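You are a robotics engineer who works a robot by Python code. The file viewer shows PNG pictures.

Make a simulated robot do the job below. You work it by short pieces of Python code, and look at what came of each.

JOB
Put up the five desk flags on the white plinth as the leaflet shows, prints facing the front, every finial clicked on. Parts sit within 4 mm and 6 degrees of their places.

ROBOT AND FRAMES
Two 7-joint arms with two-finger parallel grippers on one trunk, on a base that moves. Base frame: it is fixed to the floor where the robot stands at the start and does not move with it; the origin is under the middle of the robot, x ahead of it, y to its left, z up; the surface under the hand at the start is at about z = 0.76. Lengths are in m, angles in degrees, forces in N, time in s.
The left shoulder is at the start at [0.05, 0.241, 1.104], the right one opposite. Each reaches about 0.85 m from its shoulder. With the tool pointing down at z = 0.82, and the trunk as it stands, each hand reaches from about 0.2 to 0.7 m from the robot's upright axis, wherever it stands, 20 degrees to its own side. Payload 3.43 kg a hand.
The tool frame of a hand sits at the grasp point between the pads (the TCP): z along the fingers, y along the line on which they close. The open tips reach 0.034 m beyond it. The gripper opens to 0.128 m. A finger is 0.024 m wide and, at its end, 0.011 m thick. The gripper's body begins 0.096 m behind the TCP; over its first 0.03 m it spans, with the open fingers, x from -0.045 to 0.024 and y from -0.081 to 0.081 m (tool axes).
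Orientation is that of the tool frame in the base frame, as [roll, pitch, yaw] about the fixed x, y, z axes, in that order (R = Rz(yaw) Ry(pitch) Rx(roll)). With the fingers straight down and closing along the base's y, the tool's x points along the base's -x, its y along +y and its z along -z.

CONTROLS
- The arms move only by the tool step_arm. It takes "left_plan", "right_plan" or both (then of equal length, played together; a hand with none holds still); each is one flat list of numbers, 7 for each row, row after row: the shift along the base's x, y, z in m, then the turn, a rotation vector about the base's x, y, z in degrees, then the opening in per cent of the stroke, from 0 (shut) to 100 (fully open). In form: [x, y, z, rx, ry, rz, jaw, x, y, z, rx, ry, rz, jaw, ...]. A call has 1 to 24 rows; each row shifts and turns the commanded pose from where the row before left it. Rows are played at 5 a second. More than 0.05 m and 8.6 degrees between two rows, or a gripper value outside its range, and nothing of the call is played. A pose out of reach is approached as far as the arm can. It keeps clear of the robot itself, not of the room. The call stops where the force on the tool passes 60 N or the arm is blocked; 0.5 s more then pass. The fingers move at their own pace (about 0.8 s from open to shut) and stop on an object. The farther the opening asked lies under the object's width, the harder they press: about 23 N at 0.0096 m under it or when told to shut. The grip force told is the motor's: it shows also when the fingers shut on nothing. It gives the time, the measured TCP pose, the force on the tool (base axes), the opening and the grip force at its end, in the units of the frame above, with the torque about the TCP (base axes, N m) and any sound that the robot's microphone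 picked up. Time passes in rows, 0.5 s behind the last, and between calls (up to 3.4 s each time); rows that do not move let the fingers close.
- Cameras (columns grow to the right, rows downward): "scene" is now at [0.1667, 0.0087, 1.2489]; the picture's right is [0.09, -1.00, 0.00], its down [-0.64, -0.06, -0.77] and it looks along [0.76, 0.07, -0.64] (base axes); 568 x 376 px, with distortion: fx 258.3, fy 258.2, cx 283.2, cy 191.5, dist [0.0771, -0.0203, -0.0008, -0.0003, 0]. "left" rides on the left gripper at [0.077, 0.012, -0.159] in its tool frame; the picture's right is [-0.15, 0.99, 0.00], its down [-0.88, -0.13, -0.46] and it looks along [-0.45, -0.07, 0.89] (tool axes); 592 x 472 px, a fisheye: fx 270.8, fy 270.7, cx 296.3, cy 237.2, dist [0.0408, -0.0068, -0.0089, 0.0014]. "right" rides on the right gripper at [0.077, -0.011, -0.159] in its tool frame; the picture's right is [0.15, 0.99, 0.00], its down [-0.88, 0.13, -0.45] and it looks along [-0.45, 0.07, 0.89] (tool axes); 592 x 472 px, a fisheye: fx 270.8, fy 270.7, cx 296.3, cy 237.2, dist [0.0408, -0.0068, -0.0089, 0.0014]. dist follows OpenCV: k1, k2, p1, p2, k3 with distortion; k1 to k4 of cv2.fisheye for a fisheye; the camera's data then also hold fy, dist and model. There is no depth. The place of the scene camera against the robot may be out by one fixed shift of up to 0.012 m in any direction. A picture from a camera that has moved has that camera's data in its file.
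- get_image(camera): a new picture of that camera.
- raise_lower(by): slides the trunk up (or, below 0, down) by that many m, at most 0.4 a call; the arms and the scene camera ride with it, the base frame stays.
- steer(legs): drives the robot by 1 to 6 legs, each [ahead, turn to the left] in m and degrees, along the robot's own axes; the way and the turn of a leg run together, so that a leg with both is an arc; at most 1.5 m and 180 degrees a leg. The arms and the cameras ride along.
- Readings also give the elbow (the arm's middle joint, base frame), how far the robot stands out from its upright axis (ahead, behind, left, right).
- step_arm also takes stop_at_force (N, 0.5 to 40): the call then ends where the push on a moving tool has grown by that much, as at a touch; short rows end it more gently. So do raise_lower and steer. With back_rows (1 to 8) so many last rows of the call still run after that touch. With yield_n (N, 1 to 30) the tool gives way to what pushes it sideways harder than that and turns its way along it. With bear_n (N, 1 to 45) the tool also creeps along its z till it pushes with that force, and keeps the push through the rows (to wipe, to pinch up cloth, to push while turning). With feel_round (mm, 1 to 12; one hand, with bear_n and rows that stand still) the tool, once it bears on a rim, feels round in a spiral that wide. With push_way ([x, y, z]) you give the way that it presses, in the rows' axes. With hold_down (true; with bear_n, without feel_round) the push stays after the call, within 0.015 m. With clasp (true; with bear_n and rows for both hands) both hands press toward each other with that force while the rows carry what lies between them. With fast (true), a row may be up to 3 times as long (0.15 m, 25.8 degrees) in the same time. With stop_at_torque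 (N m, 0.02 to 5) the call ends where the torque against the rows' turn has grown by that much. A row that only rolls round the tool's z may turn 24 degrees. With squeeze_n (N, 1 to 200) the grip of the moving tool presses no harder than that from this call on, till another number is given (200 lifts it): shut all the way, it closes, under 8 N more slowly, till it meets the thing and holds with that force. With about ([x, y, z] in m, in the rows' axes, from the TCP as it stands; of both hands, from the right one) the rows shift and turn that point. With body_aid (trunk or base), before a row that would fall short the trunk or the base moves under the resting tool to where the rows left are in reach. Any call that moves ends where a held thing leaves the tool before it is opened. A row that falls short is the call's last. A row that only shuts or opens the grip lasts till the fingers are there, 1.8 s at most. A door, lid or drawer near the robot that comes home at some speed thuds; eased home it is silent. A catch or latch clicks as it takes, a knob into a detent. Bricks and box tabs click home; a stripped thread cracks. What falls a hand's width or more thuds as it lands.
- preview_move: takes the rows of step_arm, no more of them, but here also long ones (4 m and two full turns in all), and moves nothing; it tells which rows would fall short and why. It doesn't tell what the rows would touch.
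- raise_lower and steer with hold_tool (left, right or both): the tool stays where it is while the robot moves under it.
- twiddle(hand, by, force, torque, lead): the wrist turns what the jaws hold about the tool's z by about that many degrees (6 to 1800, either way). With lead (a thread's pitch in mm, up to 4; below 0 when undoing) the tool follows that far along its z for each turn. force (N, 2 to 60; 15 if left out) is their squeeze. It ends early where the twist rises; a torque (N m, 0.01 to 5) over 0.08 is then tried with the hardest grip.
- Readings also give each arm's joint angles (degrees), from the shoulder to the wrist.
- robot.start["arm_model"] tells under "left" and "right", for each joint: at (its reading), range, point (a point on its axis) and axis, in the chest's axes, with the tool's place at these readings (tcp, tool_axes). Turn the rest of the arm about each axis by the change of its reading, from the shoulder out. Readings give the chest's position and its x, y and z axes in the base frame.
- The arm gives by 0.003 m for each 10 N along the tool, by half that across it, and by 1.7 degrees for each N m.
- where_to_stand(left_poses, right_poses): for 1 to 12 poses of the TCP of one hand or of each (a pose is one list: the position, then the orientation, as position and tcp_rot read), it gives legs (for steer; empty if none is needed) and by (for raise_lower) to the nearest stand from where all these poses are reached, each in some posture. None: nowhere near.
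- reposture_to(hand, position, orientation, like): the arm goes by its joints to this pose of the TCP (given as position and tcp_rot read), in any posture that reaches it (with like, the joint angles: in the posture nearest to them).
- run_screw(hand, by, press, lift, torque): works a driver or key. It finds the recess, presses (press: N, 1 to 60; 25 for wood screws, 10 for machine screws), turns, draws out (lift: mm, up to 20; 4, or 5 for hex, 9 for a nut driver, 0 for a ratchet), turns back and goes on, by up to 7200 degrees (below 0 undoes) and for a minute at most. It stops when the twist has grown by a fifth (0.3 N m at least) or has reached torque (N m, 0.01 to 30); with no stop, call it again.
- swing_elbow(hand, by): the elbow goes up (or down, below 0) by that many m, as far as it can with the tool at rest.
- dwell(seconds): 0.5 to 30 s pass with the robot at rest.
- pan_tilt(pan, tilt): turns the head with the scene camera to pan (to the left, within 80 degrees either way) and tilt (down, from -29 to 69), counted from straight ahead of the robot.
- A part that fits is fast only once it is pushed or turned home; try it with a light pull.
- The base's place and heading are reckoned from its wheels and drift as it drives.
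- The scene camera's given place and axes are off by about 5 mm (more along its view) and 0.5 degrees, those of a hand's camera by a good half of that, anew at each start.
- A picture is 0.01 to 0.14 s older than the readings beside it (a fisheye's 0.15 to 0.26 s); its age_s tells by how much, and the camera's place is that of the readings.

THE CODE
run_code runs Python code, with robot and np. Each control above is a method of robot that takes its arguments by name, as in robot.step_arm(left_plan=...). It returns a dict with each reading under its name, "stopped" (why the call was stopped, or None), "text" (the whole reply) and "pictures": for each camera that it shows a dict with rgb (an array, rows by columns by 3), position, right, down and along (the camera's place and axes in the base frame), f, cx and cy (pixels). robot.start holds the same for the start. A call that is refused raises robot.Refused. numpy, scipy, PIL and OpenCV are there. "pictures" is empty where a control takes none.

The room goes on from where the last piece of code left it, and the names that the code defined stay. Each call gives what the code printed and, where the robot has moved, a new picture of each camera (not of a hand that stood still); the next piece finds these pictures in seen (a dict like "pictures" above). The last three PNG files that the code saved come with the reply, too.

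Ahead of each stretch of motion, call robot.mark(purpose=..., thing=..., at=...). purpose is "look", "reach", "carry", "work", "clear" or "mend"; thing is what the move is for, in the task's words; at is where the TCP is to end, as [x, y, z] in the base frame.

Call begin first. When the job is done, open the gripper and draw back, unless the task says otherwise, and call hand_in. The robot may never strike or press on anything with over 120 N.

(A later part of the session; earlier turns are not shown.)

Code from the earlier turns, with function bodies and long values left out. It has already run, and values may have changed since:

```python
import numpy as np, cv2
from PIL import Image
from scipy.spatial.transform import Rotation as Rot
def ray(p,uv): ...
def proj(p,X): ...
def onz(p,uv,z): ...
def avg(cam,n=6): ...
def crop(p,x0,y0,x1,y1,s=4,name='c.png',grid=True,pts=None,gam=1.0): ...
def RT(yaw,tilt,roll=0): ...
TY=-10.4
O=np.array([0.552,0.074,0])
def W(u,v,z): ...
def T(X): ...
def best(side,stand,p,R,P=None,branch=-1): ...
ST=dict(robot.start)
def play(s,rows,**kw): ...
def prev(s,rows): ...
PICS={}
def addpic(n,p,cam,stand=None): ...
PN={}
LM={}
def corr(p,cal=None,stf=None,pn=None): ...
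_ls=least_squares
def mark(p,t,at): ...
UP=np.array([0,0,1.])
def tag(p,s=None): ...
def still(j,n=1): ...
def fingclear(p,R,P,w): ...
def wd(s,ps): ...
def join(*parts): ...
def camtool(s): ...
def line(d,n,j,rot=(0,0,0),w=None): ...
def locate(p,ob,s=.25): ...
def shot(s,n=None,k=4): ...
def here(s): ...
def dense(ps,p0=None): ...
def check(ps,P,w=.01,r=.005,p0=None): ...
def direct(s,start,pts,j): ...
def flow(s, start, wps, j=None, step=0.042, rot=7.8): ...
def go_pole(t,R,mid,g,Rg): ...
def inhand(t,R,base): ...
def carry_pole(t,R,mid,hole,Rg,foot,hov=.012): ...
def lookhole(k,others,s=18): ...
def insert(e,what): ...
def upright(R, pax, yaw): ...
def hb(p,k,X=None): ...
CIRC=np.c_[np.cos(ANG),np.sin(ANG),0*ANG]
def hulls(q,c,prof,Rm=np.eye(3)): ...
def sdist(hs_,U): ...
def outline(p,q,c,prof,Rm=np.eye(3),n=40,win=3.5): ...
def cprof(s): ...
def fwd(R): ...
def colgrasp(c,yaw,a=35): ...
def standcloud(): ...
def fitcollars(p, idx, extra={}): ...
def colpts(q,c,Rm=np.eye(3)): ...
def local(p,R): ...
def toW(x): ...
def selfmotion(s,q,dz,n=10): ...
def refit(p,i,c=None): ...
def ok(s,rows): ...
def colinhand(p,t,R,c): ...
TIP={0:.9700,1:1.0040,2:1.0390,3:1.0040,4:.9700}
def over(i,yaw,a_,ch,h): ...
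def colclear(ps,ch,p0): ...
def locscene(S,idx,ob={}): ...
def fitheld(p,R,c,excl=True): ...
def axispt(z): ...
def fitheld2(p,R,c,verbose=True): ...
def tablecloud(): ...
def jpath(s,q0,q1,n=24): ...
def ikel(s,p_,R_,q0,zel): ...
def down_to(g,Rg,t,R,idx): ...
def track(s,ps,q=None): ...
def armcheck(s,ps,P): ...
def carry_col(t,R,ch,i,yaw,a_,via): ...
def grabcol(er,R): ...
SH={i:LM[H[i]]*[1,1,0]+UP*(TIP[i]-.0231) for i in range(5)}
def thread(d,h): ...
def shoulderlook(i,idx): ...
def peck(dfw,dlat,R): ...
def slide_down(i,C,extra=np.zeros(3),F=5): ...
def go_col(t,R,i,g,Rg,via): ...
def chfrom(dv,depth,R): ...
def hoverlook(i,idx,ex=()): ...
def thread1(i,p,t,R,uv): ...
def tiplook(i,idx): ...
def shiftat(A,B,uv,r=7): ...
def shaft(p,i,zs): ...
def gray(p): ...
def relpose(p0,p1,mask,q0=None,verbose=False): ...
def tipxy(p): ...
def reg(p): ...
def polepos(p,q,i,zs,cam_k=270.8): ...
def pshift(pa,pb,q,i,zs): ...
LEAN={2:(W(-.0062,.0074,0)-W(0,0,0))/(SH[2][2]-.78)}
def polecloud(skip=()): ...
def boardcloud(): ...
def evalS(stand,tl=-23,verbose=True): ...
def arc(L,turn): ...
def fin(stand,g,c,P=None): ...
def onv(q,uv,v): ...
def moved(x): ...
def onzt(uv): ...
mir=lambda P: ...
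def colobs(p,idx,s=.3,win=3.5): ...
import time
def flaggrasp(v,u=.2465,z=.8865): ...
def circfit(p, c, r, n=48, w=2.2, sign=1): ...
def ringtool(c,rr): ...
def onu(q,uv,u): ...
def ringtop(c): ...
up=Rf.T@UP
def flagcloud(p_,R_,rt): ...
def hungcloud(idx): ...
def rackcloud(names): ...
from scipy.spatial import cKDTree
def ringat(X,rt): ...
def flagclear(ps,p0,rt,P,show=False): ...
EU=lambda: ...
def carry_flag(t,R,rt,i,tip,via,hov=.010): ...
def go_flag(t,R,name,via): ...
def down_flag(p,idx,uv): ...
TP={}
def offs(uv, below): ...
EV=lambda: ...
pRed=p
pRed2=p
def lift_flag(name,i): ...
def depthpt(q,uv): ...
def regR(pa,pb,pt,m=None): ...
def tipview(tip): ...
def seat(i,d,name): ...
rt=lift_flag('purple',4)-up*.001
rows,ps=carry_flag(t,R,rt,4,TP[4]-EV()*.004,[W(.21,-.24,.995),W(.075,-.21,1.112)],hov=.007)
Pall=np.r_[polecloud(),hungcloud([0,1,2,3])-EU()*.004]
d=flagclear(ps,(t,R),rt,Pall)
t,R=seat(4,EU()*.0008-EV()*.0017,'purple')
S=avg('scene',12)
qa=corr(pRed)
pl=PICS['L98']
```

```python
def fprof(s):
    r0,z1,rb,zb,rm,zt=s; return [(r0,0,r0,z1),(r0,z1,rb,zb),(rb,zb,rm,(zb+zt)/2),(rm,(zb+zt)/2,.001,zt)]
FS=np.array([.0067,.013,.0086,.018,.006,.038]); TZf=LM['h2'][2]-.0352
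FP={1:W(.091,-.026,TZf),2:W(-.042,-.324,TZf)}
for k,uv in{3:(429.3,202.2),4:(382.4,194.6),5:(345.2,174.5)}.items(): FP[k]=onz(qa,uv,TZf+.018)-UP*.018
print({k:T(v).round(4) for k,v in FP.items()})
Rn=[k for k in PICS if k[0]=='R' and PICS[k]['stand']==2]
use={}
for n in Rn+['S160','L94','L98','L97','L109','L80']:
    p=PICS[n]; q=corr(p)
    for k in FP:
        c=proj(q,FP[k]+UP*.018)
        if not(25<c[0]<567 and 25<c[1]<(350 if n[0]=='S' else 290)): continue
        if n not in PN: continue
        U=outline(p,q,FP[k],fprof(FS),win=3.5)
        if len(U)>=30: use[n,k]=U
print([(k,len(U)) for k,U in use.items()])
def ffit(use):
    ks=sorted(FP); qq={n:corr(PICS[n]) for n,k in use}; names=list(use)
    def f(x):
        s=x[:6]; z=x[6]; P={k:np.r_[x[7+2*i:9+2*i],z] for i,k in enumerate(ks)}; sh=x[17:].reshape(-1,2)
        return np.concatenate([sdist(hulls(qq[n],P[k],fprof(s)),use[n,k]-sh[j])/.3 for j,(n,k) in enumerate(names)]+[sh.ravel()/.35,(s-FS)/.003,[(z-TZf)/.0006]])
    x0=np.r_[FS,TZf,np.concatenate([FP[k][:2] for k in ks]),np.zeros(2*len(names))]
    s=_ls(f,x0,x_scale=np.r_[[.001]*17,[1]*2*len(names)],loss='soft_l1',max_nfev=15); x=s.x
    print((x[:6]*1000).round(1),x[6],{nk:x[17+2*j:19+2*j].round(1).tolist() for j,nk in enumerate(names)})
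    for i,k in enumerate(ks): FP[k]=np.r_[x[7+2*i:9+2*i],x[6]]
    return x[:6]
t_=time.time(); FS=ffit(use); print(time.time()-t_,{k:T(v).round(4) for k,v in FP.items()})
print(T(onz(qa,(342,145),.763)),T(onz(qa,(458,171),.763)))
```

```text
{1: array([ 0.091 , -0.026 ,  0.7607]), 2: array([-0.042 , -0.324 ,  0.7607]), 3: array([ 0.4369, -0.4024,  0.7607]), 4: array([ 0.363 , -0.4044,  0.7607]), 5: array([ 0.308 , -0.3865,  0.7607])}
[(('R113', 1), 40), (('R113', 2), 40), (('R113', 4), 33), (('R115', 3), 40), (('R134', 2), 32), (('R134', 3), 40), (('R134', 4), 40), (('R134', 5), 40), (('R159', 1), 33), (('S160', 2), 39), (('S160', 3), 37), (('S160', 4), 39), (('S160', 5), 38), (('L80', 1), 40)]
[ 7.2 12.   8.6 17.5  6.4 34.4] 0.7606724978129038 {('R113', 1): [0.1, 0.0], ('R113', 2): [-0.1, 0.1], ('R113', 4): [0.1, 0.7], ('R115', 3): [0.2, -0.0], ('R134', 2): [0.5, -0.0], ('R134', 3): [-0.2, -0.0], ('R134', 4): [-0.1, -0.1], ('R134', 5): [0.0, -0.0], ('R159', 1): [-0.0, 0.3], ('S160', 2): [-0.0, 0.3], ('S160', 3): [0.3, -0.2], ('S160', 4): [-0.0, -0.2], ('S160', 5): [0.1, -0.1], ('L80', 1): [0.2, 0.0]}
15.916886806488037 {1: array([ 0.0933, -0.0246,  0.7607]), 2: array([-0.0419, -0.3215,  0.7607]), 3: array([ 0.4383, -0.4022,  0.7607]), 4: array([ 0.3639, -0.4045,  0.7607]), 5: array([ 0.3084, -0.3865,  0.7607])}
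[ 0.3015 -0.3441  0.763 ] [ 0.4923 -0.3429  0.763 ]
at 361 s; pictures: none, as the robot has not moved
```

```python
def boardcloud(): return np.array([W(.30+(z-.763)*.57,v,z) for v in np.r_[-.344,np.linspace(-.33,.078,18)] for z in np.linspace(.765,1.03,30)]+[W(u,-.343,.764) for u in np.linspace(.3,.49,15)])
rackpts=np.array([W(u,v,.791) for u in(.227,.251) for v in np.linspace(-.51,.006,40)])
def fingrasp(P,R,hb=.0175,low=.003):
    a=np.arccos(-R[2,2]); zg=.034-(hb-low-.012*np.sin(a))/np.cos(a); return P+UP*hb-R[:,2]*zg,zg
stB=T(np.array(ST['chest position'])); hB=ST['robot x, y, heading'][2]-TY; print(stB,hB)
PB=np.array([T(x) for x in np.r_[boardcloud(),rackpts]])
for k in(3,4,5):
    others=np.array([T(FP[j])+[0,0,z] for j in FP if j!=k and not(j>k and j>2) for z in(.01,.02,.035)])
    for zc in(1.177,1.10):
        out=[]
        for yaw in(170,185,200,215):
            for tl in(-32,-40,-48):
                R_=RT(yaw,tl); g_,zg=fingrasp(T(FP[k]),R_); b=best('right',(stB[0],stB[1],hB,zc),g_,R_,PB,1)
                if b and b[1]>8 and b[3]>.008: out.append((yaw,tl,b[1],float(b[3]),round(fingclear(g_,R_,np.r_[PB,others],.042),3)))
        print(k,zc,out)
```

```text
[-0.3328 -0.0084  1.1774] 2.060408570101517
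3 1.177 []
3 1.1 [(200, -40, 20, 0.014, np.float64(0.027)), (200, -48, 34, 0.023, np.float64(0.028))]
4 1.177 [(170, -32, 42, 0.035, np.float64(0.009)), (170, -40, 26, 0.045, np.float64(0.009)), (170, -48, 12, 0.035, np.float64(0.008)), (185, -32, 53, 0.051, np.float64(0.018)), (185, -40, 42, 0.051, np.float64(0.018)), (185, -48, 35, 0.035, np.float64(0.018)), (200, -32, 45, 0.065, np.float64(0.023)), (200, -40, 52, 0.051, np.float64(0.024)), (200, -48, 55, 0.035, np.float64(0.025)), (215, -32, 25, 0.065, np.float64(0.027)), (215, -40, 32, 0.051, np.float64(0.029)), (215, -48, 34, 0.035, np.float64(0.031))]
4 1.1 [(170, -32, 44, 0.035, np.float64(0.009)), (170, -40, 30, 0.045, np.float64(0.009)), (170, -48, 17, 0.035, np.float64(0.008)), (185, -32, 53, 0.051, np.float64(0.018)), (185, -40, 43, 0.051, np.float64(0.018)), (185, -48, 37, 0.035, np.float64(0.018)), (200, -32, 54, 0.065, np.float64(0.023)), (200, -40, 59, 0.051, np.float64(0.024)), (200, -48, 61, 0.035, np.float64(0.025)), (215, -32, 40, 0.065, np.float64(0.027)), (215, -40, 46, 0.051, np.float64(0.029)), (215, -48, 49, 0.035, np.float64(0.031))]
5 1.177 [(170, -32, 30, 0.066, np.float64(0.008)), (170, -40, 19, 0.053, np.float64(0.008)), (185, -32, 44, 0.067, np.float64(0.009)), (185, -40, 34, 0.056, np.float64(0.009)), (185, -48, 23, 0.048, np.float64(0.009)), (200, -32, 54, 0.065, np.float64(0.008)), (200, -40, 56, 0.051, np.float64(0.007)), (200, -48, 62, 0.036, np.float64(0.007)), (215, -32, 58, 0.065, np.float64(0.008)), (215, -40, 61, 0.051, np.float64(0.009)), (215, -48, 61, 0.035, np.float64(0.006))]
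5 1.1 [(170, -32, 35, 0.066, np.float64(0.008)), (170, -40, 26, 0.053, np.float64(0.008)), (170, -48, 13, 0.042, np.float64(0.008)), (185, -32, 47, 0.067, np.float64(0.009)), (185, -40, 40, 0.056, np.float64(0.009)), (185, -48, 29, 0.048, np.float64(0.009)), (200, -32, 54, 0.065, np.float64(0.008)), (200, -40, 55, 0.051, np.float64(0.007)), (200, -48, 58, 0.036, np.float64(0.007)), (215, -32, 50, 0.065, np.float64(0.008)), (215, -40, 57, 0.051, np.float64(0.009)), (215, -48, 66, 0.035, np.float64(0.006))]
at 361 s; pictures: none, as the robot has not moved
```

```python
LEAN[4]=-EU()*.02
def allcloud(fin=()): return np.concatenate([polecloud(),hungcloud(range(5))-EU()*.004]+[[SH[i]+LEAN[i]*(SH[i][2]-.78)+UP*z for z in(.02,.03,.04,.05)] for i in fin])
Rq=RT(TY-90,-40); g,zg=fingrasp(FP[2],Rq); print(T(g),zg)
t,R=here('right')
a=direct('right',(t,R),[(t+UP*.012,R),(t+UP*.04,R)],42)
b=flow('right',a[1][-1],[(W(-.02,-.28,1.02),RT(TY-90,-26),32),(g+UP*.16,Rq),(g+UP*.075,Rq)],32,step=.045)
c=direct('right',b[1][-1],[(g+UP*.05,Rq),(g+UP*.04,Rq),(g+UP*.04,Rq)],32)
rows,ps=join(a,b,c); print(len(rows),wd('right',ps)); c1=check(ps[2:],allcloud(),.046); armcheck('right',ps,allcloud()); print(prev('right',np.r_[rows,line(-UP*.04,1,32)]))
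```

```text
[-0.0419 -0.3377  0.7974] 0.02514078987880932
11 [0.276 0.281 0.283 0.294 0.311 0.334 0.346 0.358 0.367 0.371 0.371]
hand clear 0.118 at 6.8, finger clear 0.033 at 0.0, rows 9
arm clear 0.198 at 0.0 end q [ 114.  103. -141.  113.  -62.   61.  -92.] elbow [-0.309 -0.554  1.141]
every row is in reach
at 361 s; pictures: scene
```

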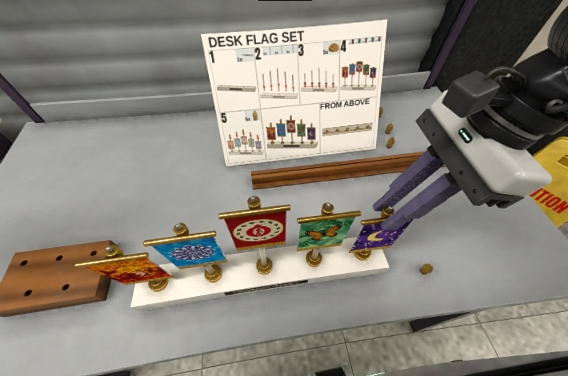

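```python
Rq=RT(TY-72,-40); g,zg=fingrasp(FP[2],Rq)
b=flow('right',a[1][-1],[(W(-.015,-.28,1.02),RT(TY-84,-26),32),(g+UP*.16,Rq),(g+UP*.075,Rq)],32,step=.045)
c=direct('right',b[1][-1],[(g+UP*.05,Rq),(g+UP*.04,Rq),(g+UP*.04,Rq)],32)
rows,ps=join(a,b,c); c1=check(ps[2:],allcloud(),.046); armcheck('right',ps,allcloud()); ok('right',np.r_[rows,line(-UP*.04,1,32)]); assert c1>.015
mark('clear','purple flag',t+UP*.04); r=play('right',np.r_[still(42),rows[:2]])
pA=shot('right',k=4); crop(pA,255,30,355,290,4,'b.png',gam=.8)
mark('reach','first finial',g); r=play('right',rows[2:])
def fpts(q,P,Rm=np.eye(3)): return proj(q,np.concatenate([CIRC[::4]*r_+[0,0,z] for r_,z in((FS[0],0),(FS[2],FS[3]))]+[[[0,0,FS[5]+.001]]])@Rm.T+P)
def finfit(p,P):
    q=corr(p); P=P.copy()
    for it in range(2):
        U=outline(p,q,P,fprof(FS),n=60,win=5 if it==0 else 2.5)
        s=_ls(lambda x:sdist(hulls(q,P+[x[0],x[1],0],fprof(FS)),U)-x[2],np.zeros(3),x_scale=[.001,.001,1],loss='soft_l1',f_scale=.3); P=P+[s.x[0],s.x[1],0]
    print('finial',T(P),len(U),s.fun.std().round(2),s.x[2].round(2)); c=proj(q,P+UP*.015); x,y=int(c[0]),int(c[1])
    crop(p,x-35,y-35,x+35,y+35,11,'a.png',pts=fpts(q,P),gam=.8); return P
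p=shot('right',k=8); P=finfit(p,FP[2]); print(T(p['tp']),T(g))
```

```text
hand clear 0.114 at 7.2, finger clear 0.032 at 1.2, rows 9
arm clear 0.198 at 0.0 end q [ 104.   89. -134.  106.  -54.   66. -108.] elbow [-0.239 -0.556  1.169]
right stop: None T [-0.0041 -0.2055  1.0193] rpy [-179.9, -20.0, 78.5] F [0.6, 0.0, 0.2] M [-0.01, 0.0, 0.0] w 0.0539 0.1 q [120.5, 73.2, -109.4, 132.9, -66.8, 74.3, -31.0] el [-0.166 -0.537  1.229] cz 1.1774
   > right joints allow a turn about the tool's z of: [210.0, -140.0]
right stop: None T [-0.035  -0.3374  0.8391] rpy [179.9, -39.9, 96.9] F [-0.3, 0.1, 0.5] M [0.02, 0.0, 0.0] w 0.041 0.1 q [95.4, 88.5, -125.9, 105.2, -54.1, 66.1, -108.0] el [-0.238 -0.561  1.171] cz 1.1775
   > right joints allow a turn about the tool's z of: [280.0, -60.0]
finial [-0.0426 -0.3201  0.7607] 53 0.15 0.24
[-0.0356 -0.3369  0.8387] [-0.0369 -0.3369  0.7974]
at 365 s; pictures: scene, right, b.png, a.png
```

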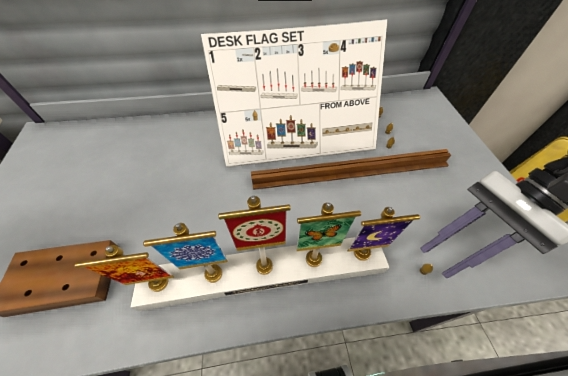

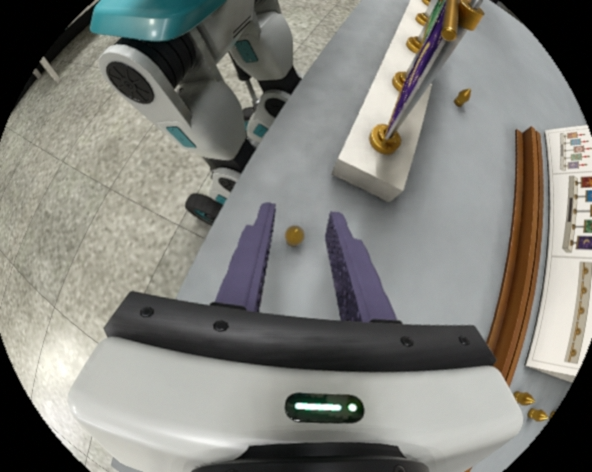

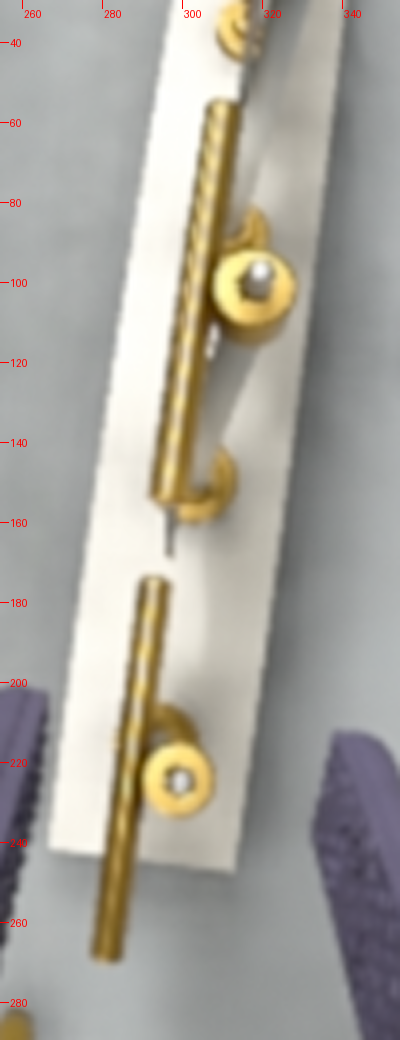

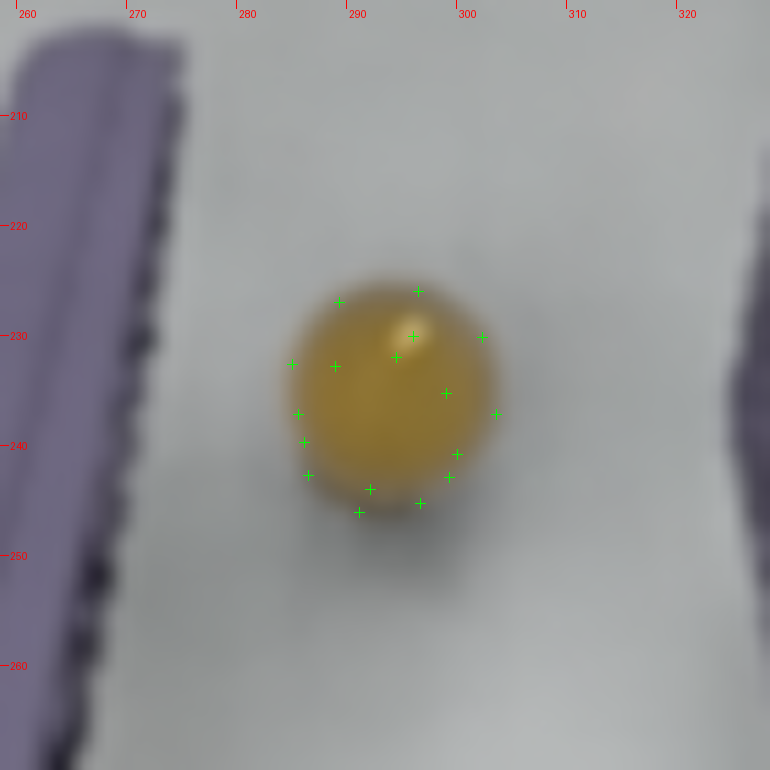

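```python
def down_fin(p,P,Rg):
    g,zg=fingrasp(P,Rg); d=g-p['tp']; print(d)
    rows=np.r_[line(d,4,32,w=[14,14,9,4]),still(32)]; ok('right',rows); r=play('right',rows,stop_at_force=4)
    p=shot('right',k=6); P=finfit(p,P); print('bulb in tool',(p['tR'].T@(P+UP*.0175-p['tp'])*1000).round(1),'want z',zg); return p,P
p,P=down_fin(p,P,Rq)
```

```text
[-0.0017  0.0018 -0.0412]
right stop: None T [-0.0391 -0.3361  0.7977] rpy [179.9, -39.9, 96.8] F [0.1, -0.8, 0.3] M [-0.03, -0.02, 0.01] w 0.041 0.2 q [87.5, 84.3, -125.6, 101.6, -51.6, 59.8, -113.2] el [-0.219 -0.554  1.162] cz 1.1759
   > right joints allow a turn about the tool's z of: [280.0, -60.0]
finial [-0.0441 -0.3212  0.7607] 47 0.18 0.3
bulb in tool [-0.5  0.  26.1] want z 0.02514078987880932
at 367 s; pictures: scene, right, a.png
```

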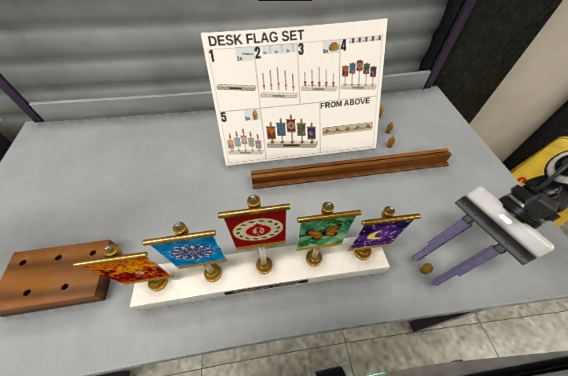

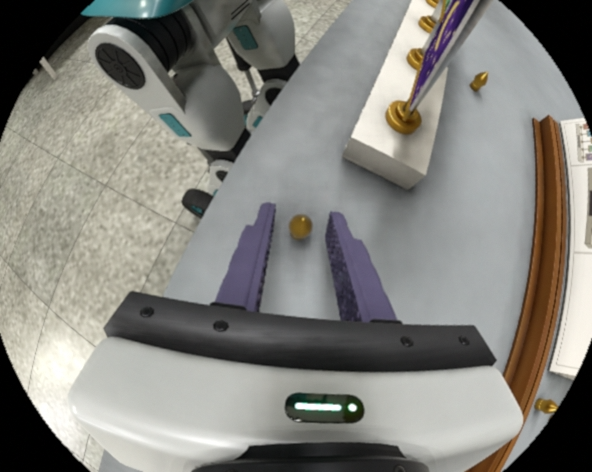

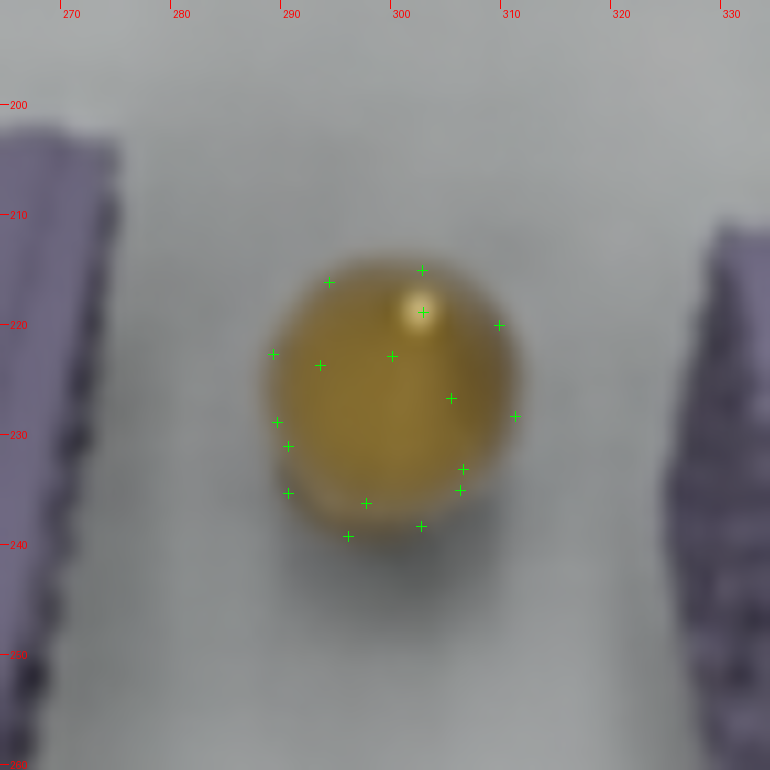

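```python
fb=p['tR'].T@(P-p['tp']); upq=p['tR'].T@UP   # finial's foot and its axis in the tool frame
r=play('right',still(0))
mark('carry','first finial',fingrasp(SH[4]+UP*.0125,Rq)[0])
r=play('right',line(UP*.03,2,0,w=[1,2]))
p=shot('right',k=10); ct=camtool('right')
def Rax(a): return Rot.align_vectors([a],[[0,0,1]])[0].as_matrix()
crop(p,275,200,325,255,16,'a.png',pts=fpts(ct,fb,Rax(upq)),gam=.7)
S=avg('scene',10); crop(S,410,235,470,285,14,'b.png',gam=.8)
```

```text
right stop: None T [-0.0391 -0.3361  0.7977] rpy [179.9, -39.9, 96.8] F [0.6, -0.2, 0.7] M [-0.01, 0.0, -0.01] w 0.017 23.0 q [87.5, 84.3, -125.6, 101.7, -51.6, 59.8, -113.2] el [-0.219 -0.554  1.162] cz 1.176
   > right joints allow a turn about the tool's z of: [280.0, -60.0]
right stop: None T [-0.0365 -0.3381  0.8276] rpy [179.8, -39.8, 96.8] F [0.4, 0.3, -0.4] M [-0.04, 0.0, 0.03] w 0.017 22.8 q [90.4, 88.0, -122.5, 104.8, -54.1, 64.7, -108.9] el [-0.236 -0.558  1.164] cz 1.176
   > right joints allow a turn about the tool's z of: [280.0, -60.0]
at 369 s; pictures: scene, right, a.png, b.png
```

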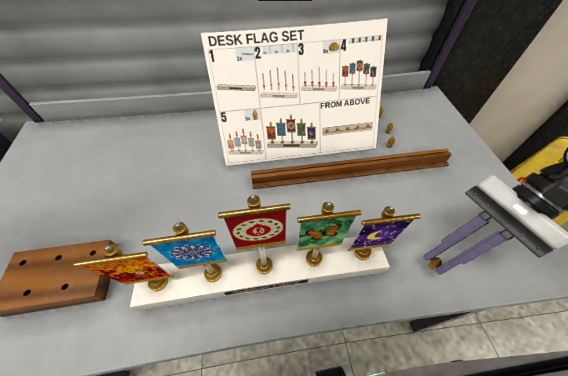

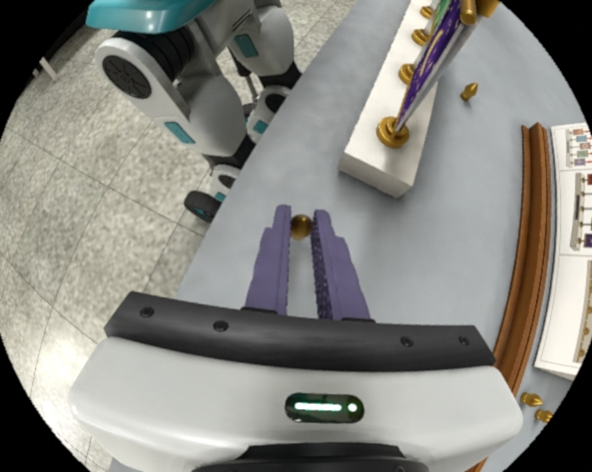

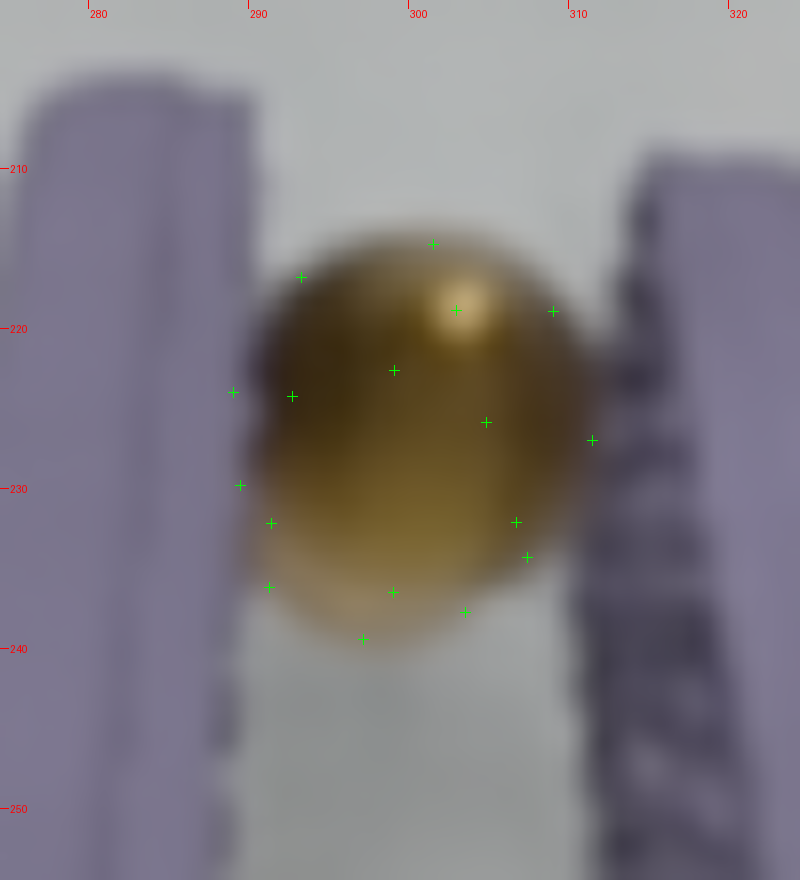

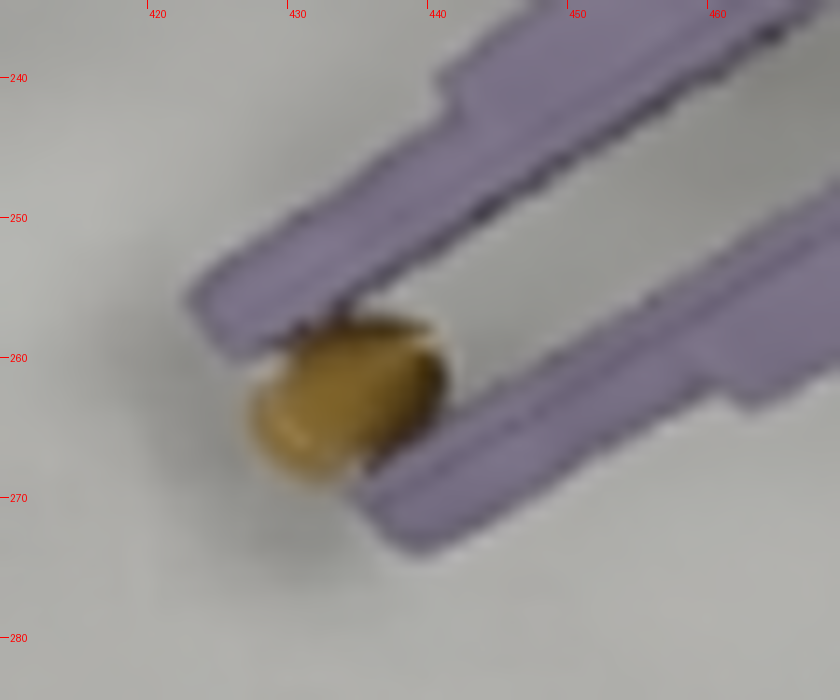

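```python
fb=fb+np.array([0,.0003,0])
def tipsheet(S,name='a.png',idx=range(5)):
    qs=corr(S); ims=[]
    for i in idx:
        c=proj(qs,SH[i]+UP*.0205); x,y=int(c[0]),int(c[1]); crop(S,x-14,y-14,x+13,y+20,8,'t.png',pts=proj(qs,[SH[i]+UP*.0205,SH[i]+UP*.0125]),gam=.8); ims.append(np.array(Image.open('t.png')))
    Image.fromarray(np.hstack(ims)).resize((1296,326),Image.BICUBIC).save(name); print(proj(qs,[SH[i]+UP*.0205 for i in idx]).round(1).tolist())
S=avg('scene',16); tag(S,'scene'); addpic('S165',S,'scene'); locscene(S,[6,7,9]); tipsheet(S)
crop(pA,280,205,320,245,20,'b.png',gam=.8)
```

```text
scene pn [ 0.1 -0.  -0.2] [-0.01 -0.   -0.05]
[[107.7, 244.5], [177.1, 221.9], [251.9, 197.1], [327.3, 202.7], [389.6, 207.0]]
at 369 s; pictures: t.png, a.png, b.png
```

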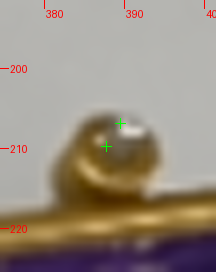

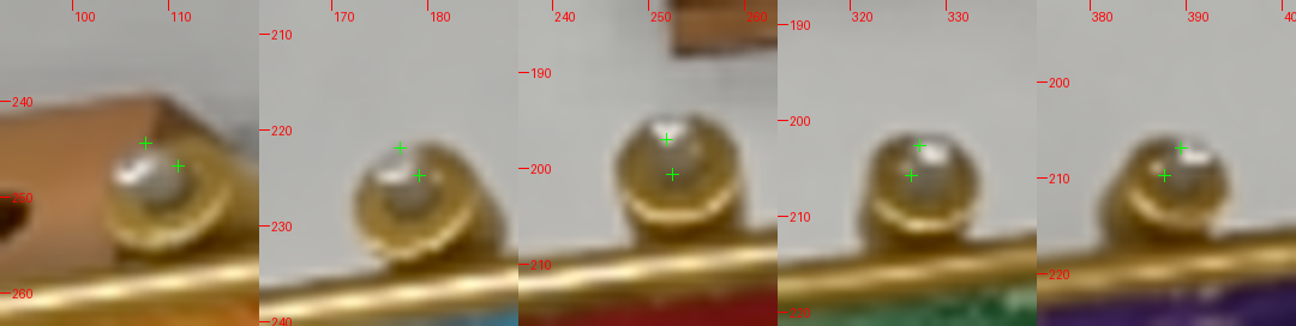

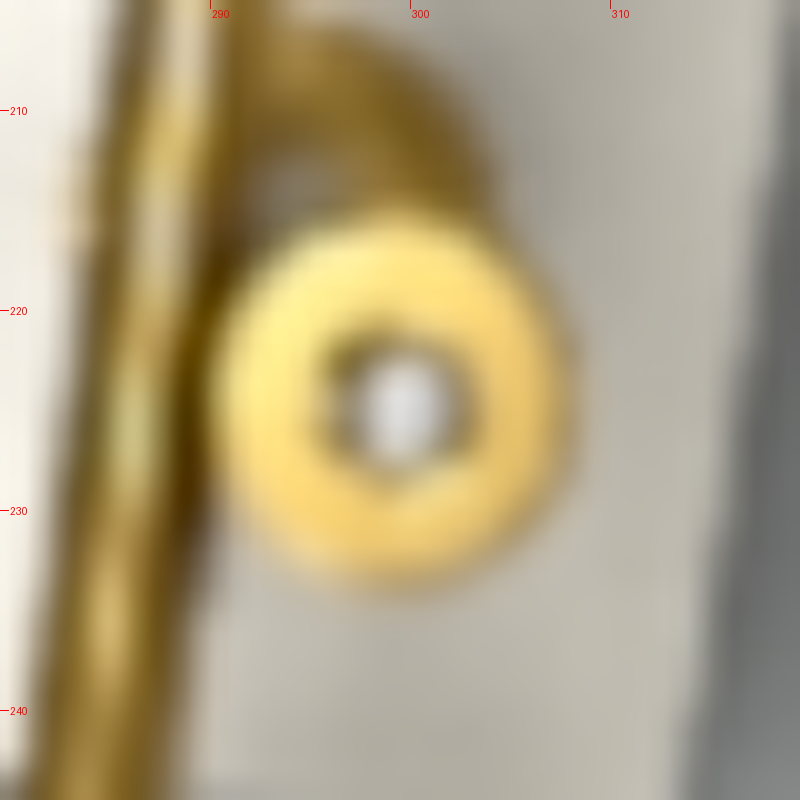

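```python
qs=corr(S)
for i,uv in{0:(109.8,249.5),1:(178.8,227.3),2:(253.1,199.9),3:(327.7,206.4),4:(389,210.5)}.items():
    X=onz(qs,uv,SH[i][2]+.0125); TP[i]=X*[1,1,0]+UP*(TIP[i]+.0005)-EU()*.0018; print(i,T(X).round(4))
print(T(onz(corr(pA),(299.5,224.8),TIP[4])))
def finat(X,Rg): return X-Rg@fb
def carry_fin(t,R,i,via,Rg,hov=.012):
    end=finat(TP[i]+UP*hov,Rg)
    b=flow('right',(t,R),via+[(end+UP*.03,Rg)],0,step=.045)
    c=direct('right',b[1][-1],[(end+UP*.008,Rg),(end,Rg),(end,Rg)],0)
    return join(b,c)
def finclear(ps,p0,P):
    kd=cKDTree(P); a,b=dense(ps,p0); d=np.array([min(kd.query(p_+R_@fb)[0],kd.query(p2+R2@fb)[0])-.012 for (p_,R_),(p2,R2) in zip(a,b)]); d=d.reshape(-1,4).min(1); print('finial clear',(d*1000).round().astype(int).tolist()); return d
t,R=here('right')
rows,ps=carry_fin(t,R,4,[(W(-.03,-.325,.95),Rq),(W(-.01,-.265,1.05),Rq)],Rq)
d=finclear(ps,(t,R),allcloud()); check(ps[:-3],allcloud(),.017,p0=(t,R)); check(ps,allcloud(),.017); ok('right',np.r_[rows,line(-UP*.026,1,0)]); assert d[:-3].min()>.015
r=play('right',rows)
def finview(i):
    p=shot('right',k=12); q=corr(p); t,R=here('right'); F=t+R@fb; h=F[2]-TP[i][2]
    e=proj(ct,[fb-upq*h,fb-upq*(h+.011)]); print('foot',T(F),'tip',T(TP[i]),'h',round(h,4),'expected tip, ring px',e.round(1).tolist(),'by pose',proj(q,TP[i]).round(1))
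    crop(p,278,208,322,266,16,'a.png',pts=np.r_[e,proj(ct,fb-upq*(h+.011)+CIRC[::4]@Rax(upq).T*.008)],gam=.8)
    S=avg('scene',10); c=proj(corr(PICS['S165']),TP[i]); x,y=int(c[0]),int(c[1]); crop(S,x-25,y-35,x+30,y+20,14,'b.png',gam=.8); return p
p=finview(4)
```

```text
0 [-0.0037  0.1971  0.9594]
1 [-0.0035  0.0984  0.9934]
2 [ 0.0011 -0.0007  1.0284]
3 [-0.0011 -0.0996  0.9934]
4 [-0.0014 -0.1977  0.9594]
[-0.0035 -0.198   0.97  ]
finial clear [76, 70, 60, 36, 27, 31, 28, 9, 1, 1]
hand clear 0.114 at 0.0, finger clear 0.026 at 3.8, rows 7
hand clear 0.121 at 0.0, finger clear 0.014 at 7.8, rows 10
right stop: None T [ 0.0008 -0.212   1.0169] rpy [-179.7, -40.1, 96.6] F [0.7, 0.8, -0.5] M [-0.03, 0.01, -0.03] w 0.017 23.1 q [102.8, 78.7, -100.2, 119.9, -49.3, 75.1, -69.9] el [-0.186 -0.546  1.19 ] cz 1.1768
   > right joints allow a turn about the tool's z of: [240.0, -100.0]
foot [-0.0049 -0.1962  0.9792] tip [-0.0032 -0.1977  0.9705] h 0.0087 expected tip, ring px [[297.6, 233.5], [296.4, 236.3]] by pose [299.3 236.5]
at 371 s; pictures: scene, right, a.png, b.png
```

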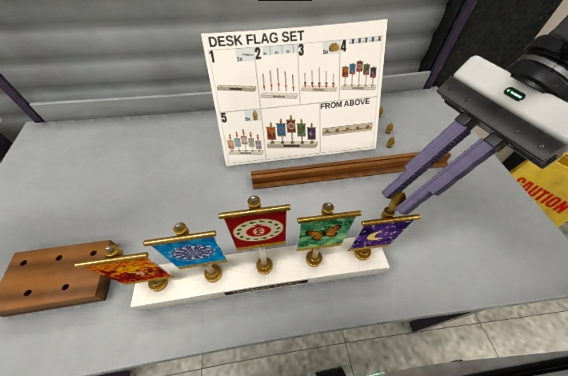

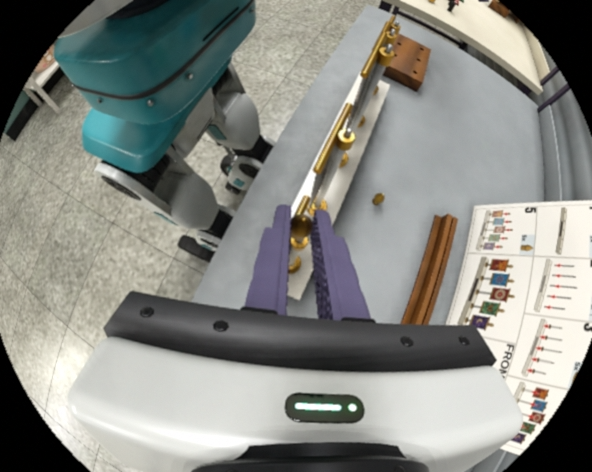

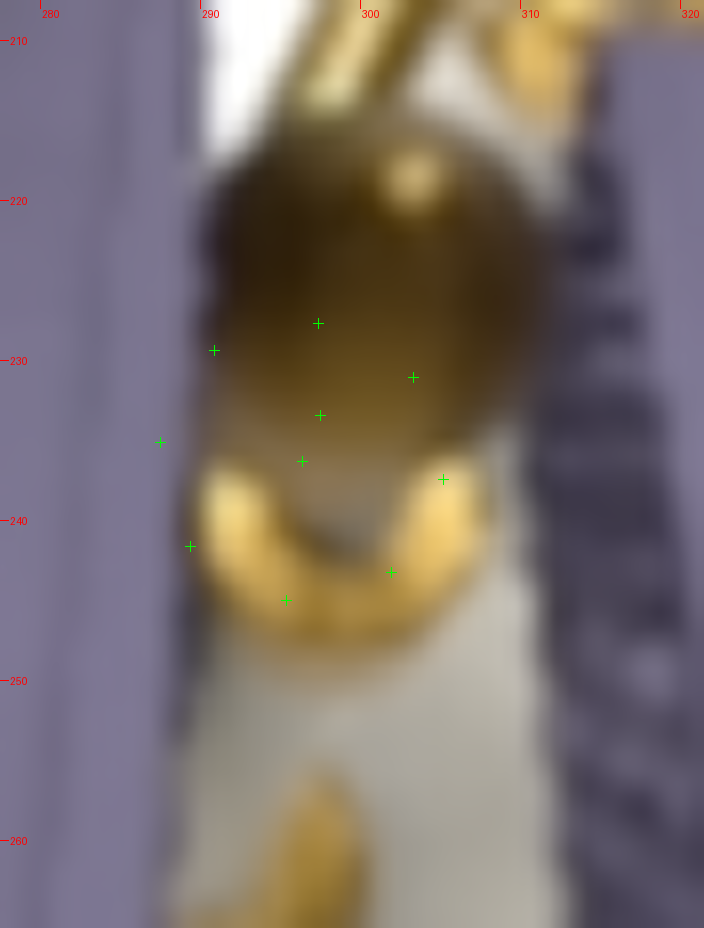

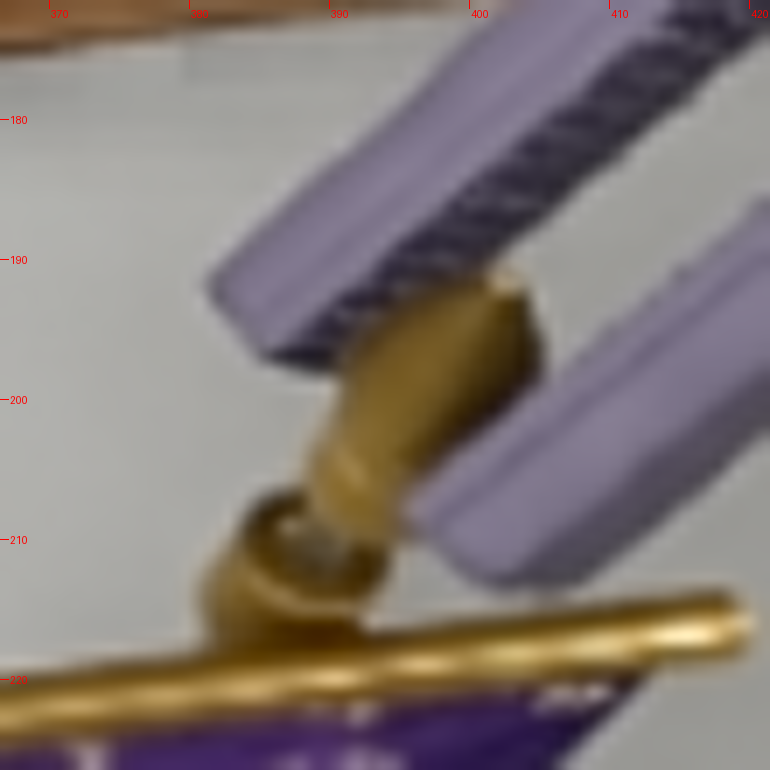

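```python
def foffs(uv,below,R):
    d=ray(ct,uv); s=((fb-ct['position'])@upq-below)/(d@upq); X=ct['position']+d*s; return R@(X-fb)*[1,1,0]
t,R=here('right'); h=(t+R@fb)[2]-TP[4][2]
d=foffs((298.85,238.7),h+.011,R); print(T(O+d),h)
r=play('right',np.r_[line(d-UP*.004,2,0),still(0)]); p=finview(4)
```

```text
[ 0.0027 -0.001   0.    ] 0.008659926026498566
right stop: None T [ 0.0012 -0.2119  1.0142] rpy [-179.7, -40.1, 96.6] F [0.9, 0.6, -1.0] M [0.02, -0.01, -0.02] w 0.017 23.1 q [102.3, 78.6, -100.3, 119.5, -49.5, 75.0, -70.5] el [-0.186 -0.546  1.19 ] cz 1.1767
   > right joints allow a turn about the tool's z of: [240.0, -100.0]
foot [-0.004  -0.1967  0.9758] tip [-0.0032 -0.1977  0.9705] h 0.0053 expected tip, ring px [[297.9, 232.6], [296.8, 235.5]] by pose [298.8 233.4]
at 372 s; pictures: scene, right, a.png, b.png
```

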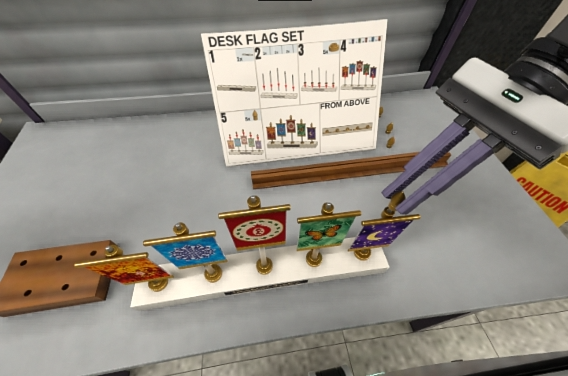

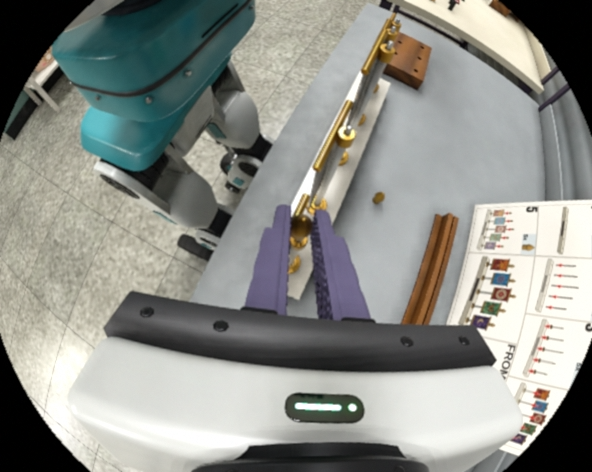

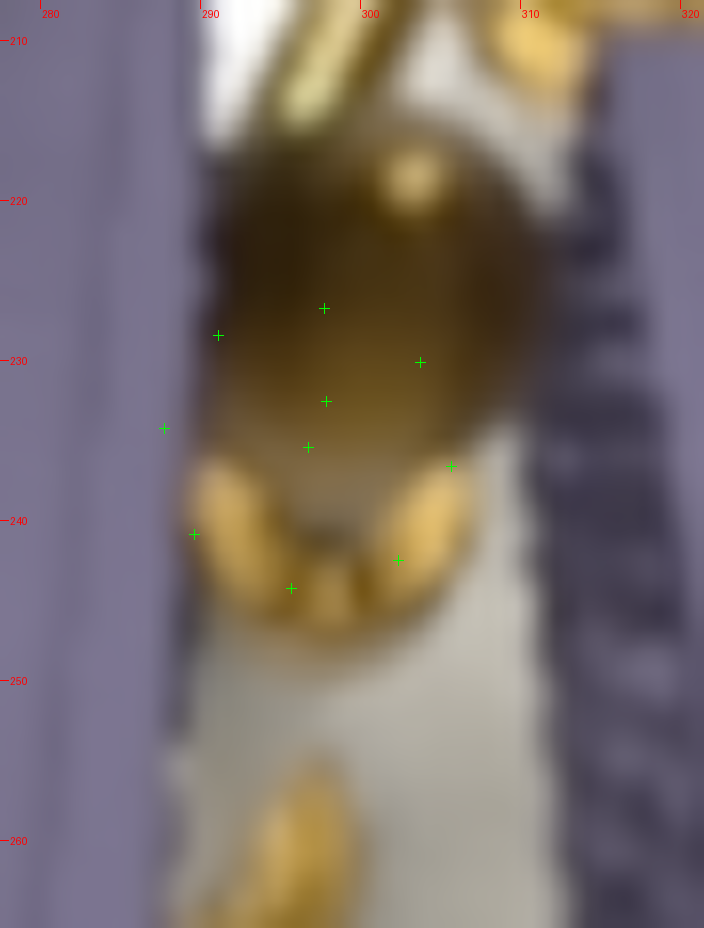

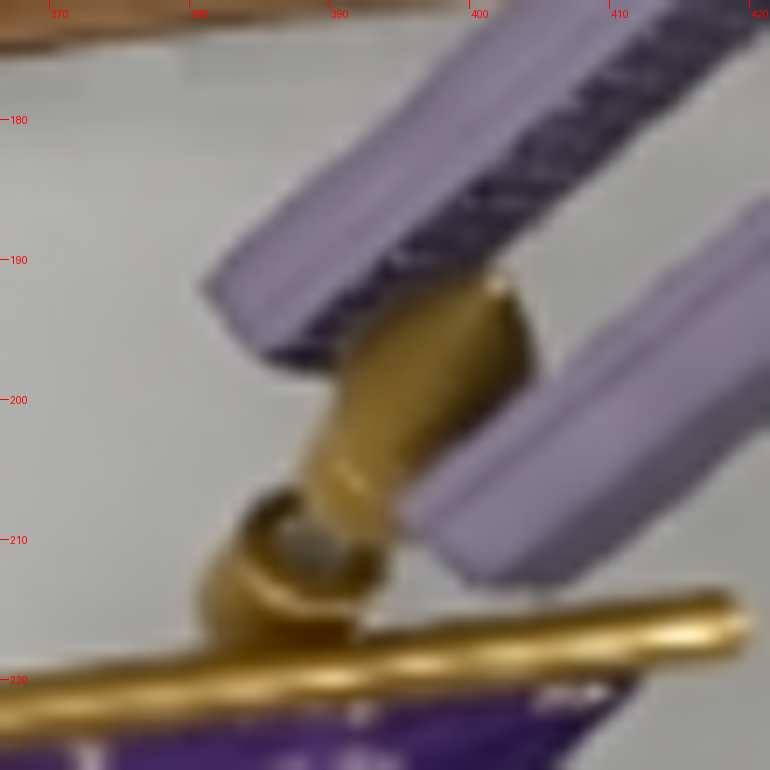

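```python
t,R=here('right'); h=(t+R@fb)[2]-TP[4][2]
d=foffs((298.1,237.7),h+.011,R); print(T(O+d),h)
r=play('right',np.r_[line(d*.9-UP*.002,1,0),still(0)]); p=finview(4)
```

```text
[ 0.0018 -0.0013  0.    ] 0.005333948017785861
right stop: None T [ 0.0042 -0.2138  1.0119] rpy [-179.6, -40.1, 96.7] F [-0.2, 0.2, 0.4] M [0.01, -0.01, 0.02] w 0.017 23.6 q [102.0, 78.2, -100.4, 118.8, -49.6, 74.9, -70.9] el [-0.181 -0.545  1.19 ] cz 1.1767
   > right joints allow a turn about the tool's z of: [250.0, -100.0]
foot [-0.0005 -0.1977  0.9744] tip [-0.0032 -0.1977  0.9705] h 0.0039 expected tip, ring px [[298.1, 232.2], [296.9, 235.1]] by pose [294.6 231.1]
at 372 s; pictures: scene, a.png, b.png
```

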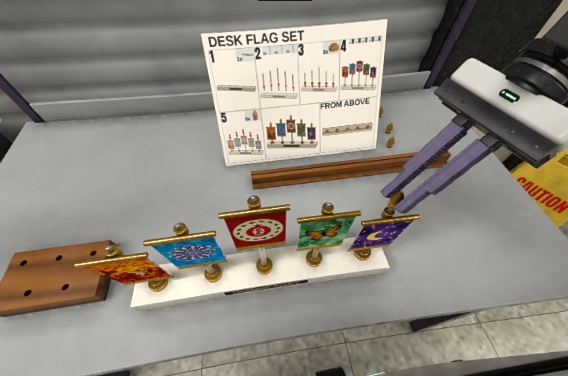

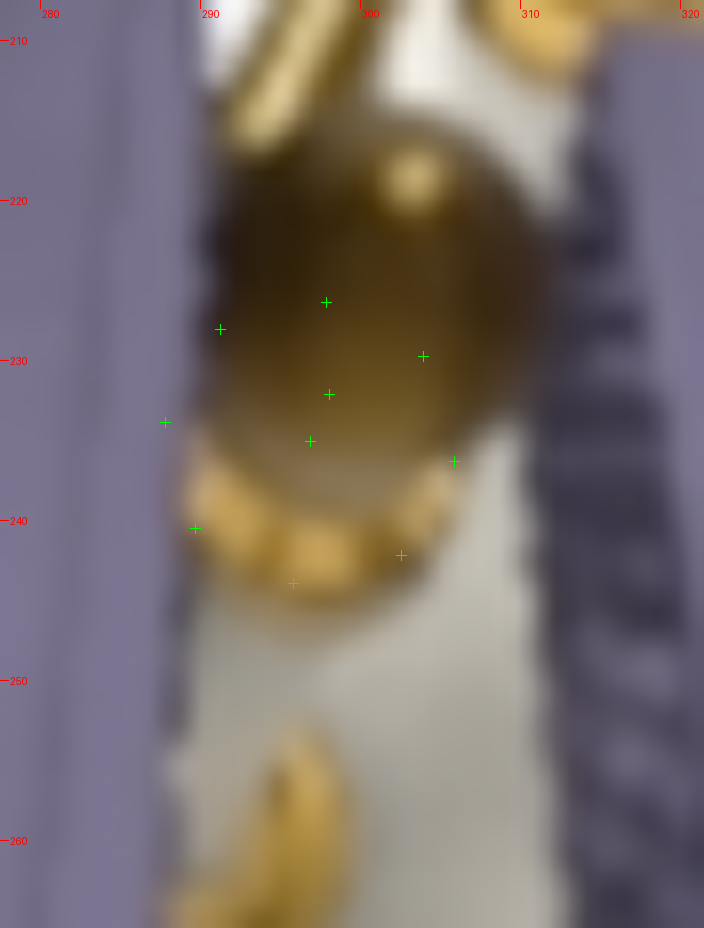

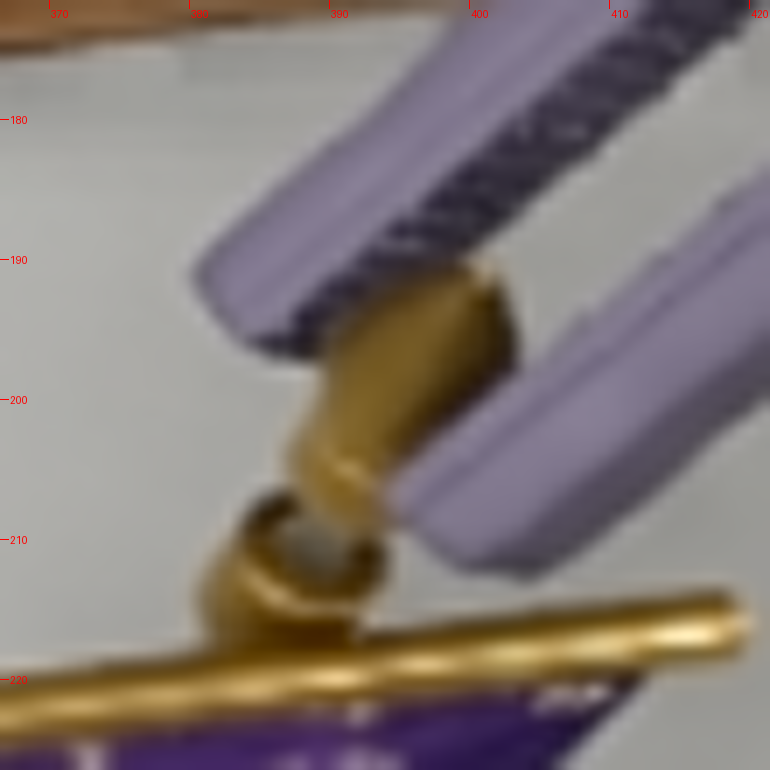

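```python
Xh=onz(qs,(389,210.5),SH[4][2]+.0125)
print(proj(qs,[Xh+UP*(.011+hh+.0354) for hh in(0,.004,.008)]),proj(qs,Xh+UP*.05+EU()*.001)-proj(qs,Xh+UP*.05),proj(qs,Xh+UP*.05+EV()*.001)-proj(qs,Xh+UP*.05))
t,R=here('right'); h=(t+R@fb)[2]-TP[4][2]; d=foffs((297.2,235.9),h+.011,R); print(T(O+d))
rows=line(-UP*.016,10,0,w=[2,1.5,1.5,1.5,1.5,1.5,1.5,1.5,1.5,2]); rows[0,:3]+=d*.7
mark('work','first finial onto its pole',t-UP*.015); r=play('right',rows,stop_at_force=4); print({k:v for k,v in r.items() if 'sound' in k or 'heard' in k}); print(r['text'][-300:])
p=finview(4)
```

```text
[[400.5867 192.7541]
 [401.7112 191.0396]
 [402.8584 189.2917]] [-0.3095 -0.6039] [-0.7324  0.0906]
[ 0.0004 -0.0005  0.    ]
right stop: stopped in row 6 (right hand): the force on the tool changed by as much as was asked; the commanded pose now lies on the row's line, as far along as the tool got T [ 0.0055 -0.2146  1.0069] rpy [-179.7, -40.1, 96.6] F [-0.1, 0.5, 1.2] M [0.05, 0.01, 0.01] w 0.017 23.0 q [101.2, 78.2, -100.5, 118.6, -50.0, 74.5, -71.5] el [-0.182 -0.541  1.191] cz 1.1767
   > right joints allow a turn about the tool's z of: [250.0, -100.0]
   > stopped in row 6 (right hand): the force on the tool changed by as much as was asked; the commanded pose now lies on the row's line, as far along as the tool got
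{}
0.2159, 0.123, 1.1767]
chest axes: [[0.9866, -0.1629, 0.0001], [0.1629, 0.9866, 0.0], [-0.0001, 0.0001, 1.0]]
head pan, tilt: [-9.9, 55.0]
stopped in row 6 (right hand): the force on the tool changed by as much as was asked; the commanded pose now lies on the row's line, as far along as the tool got
foot [ 0.0001 -0.1984  0.9698] tip [-0.0032 -0.1977  0.9705] h -0.0007 expected tip, ring px [[298.6, 230.9], [297.4, 233.9]] by pose [295.5 229.4]
at 374 s; pictures: scene, right, a.png, b.png
```

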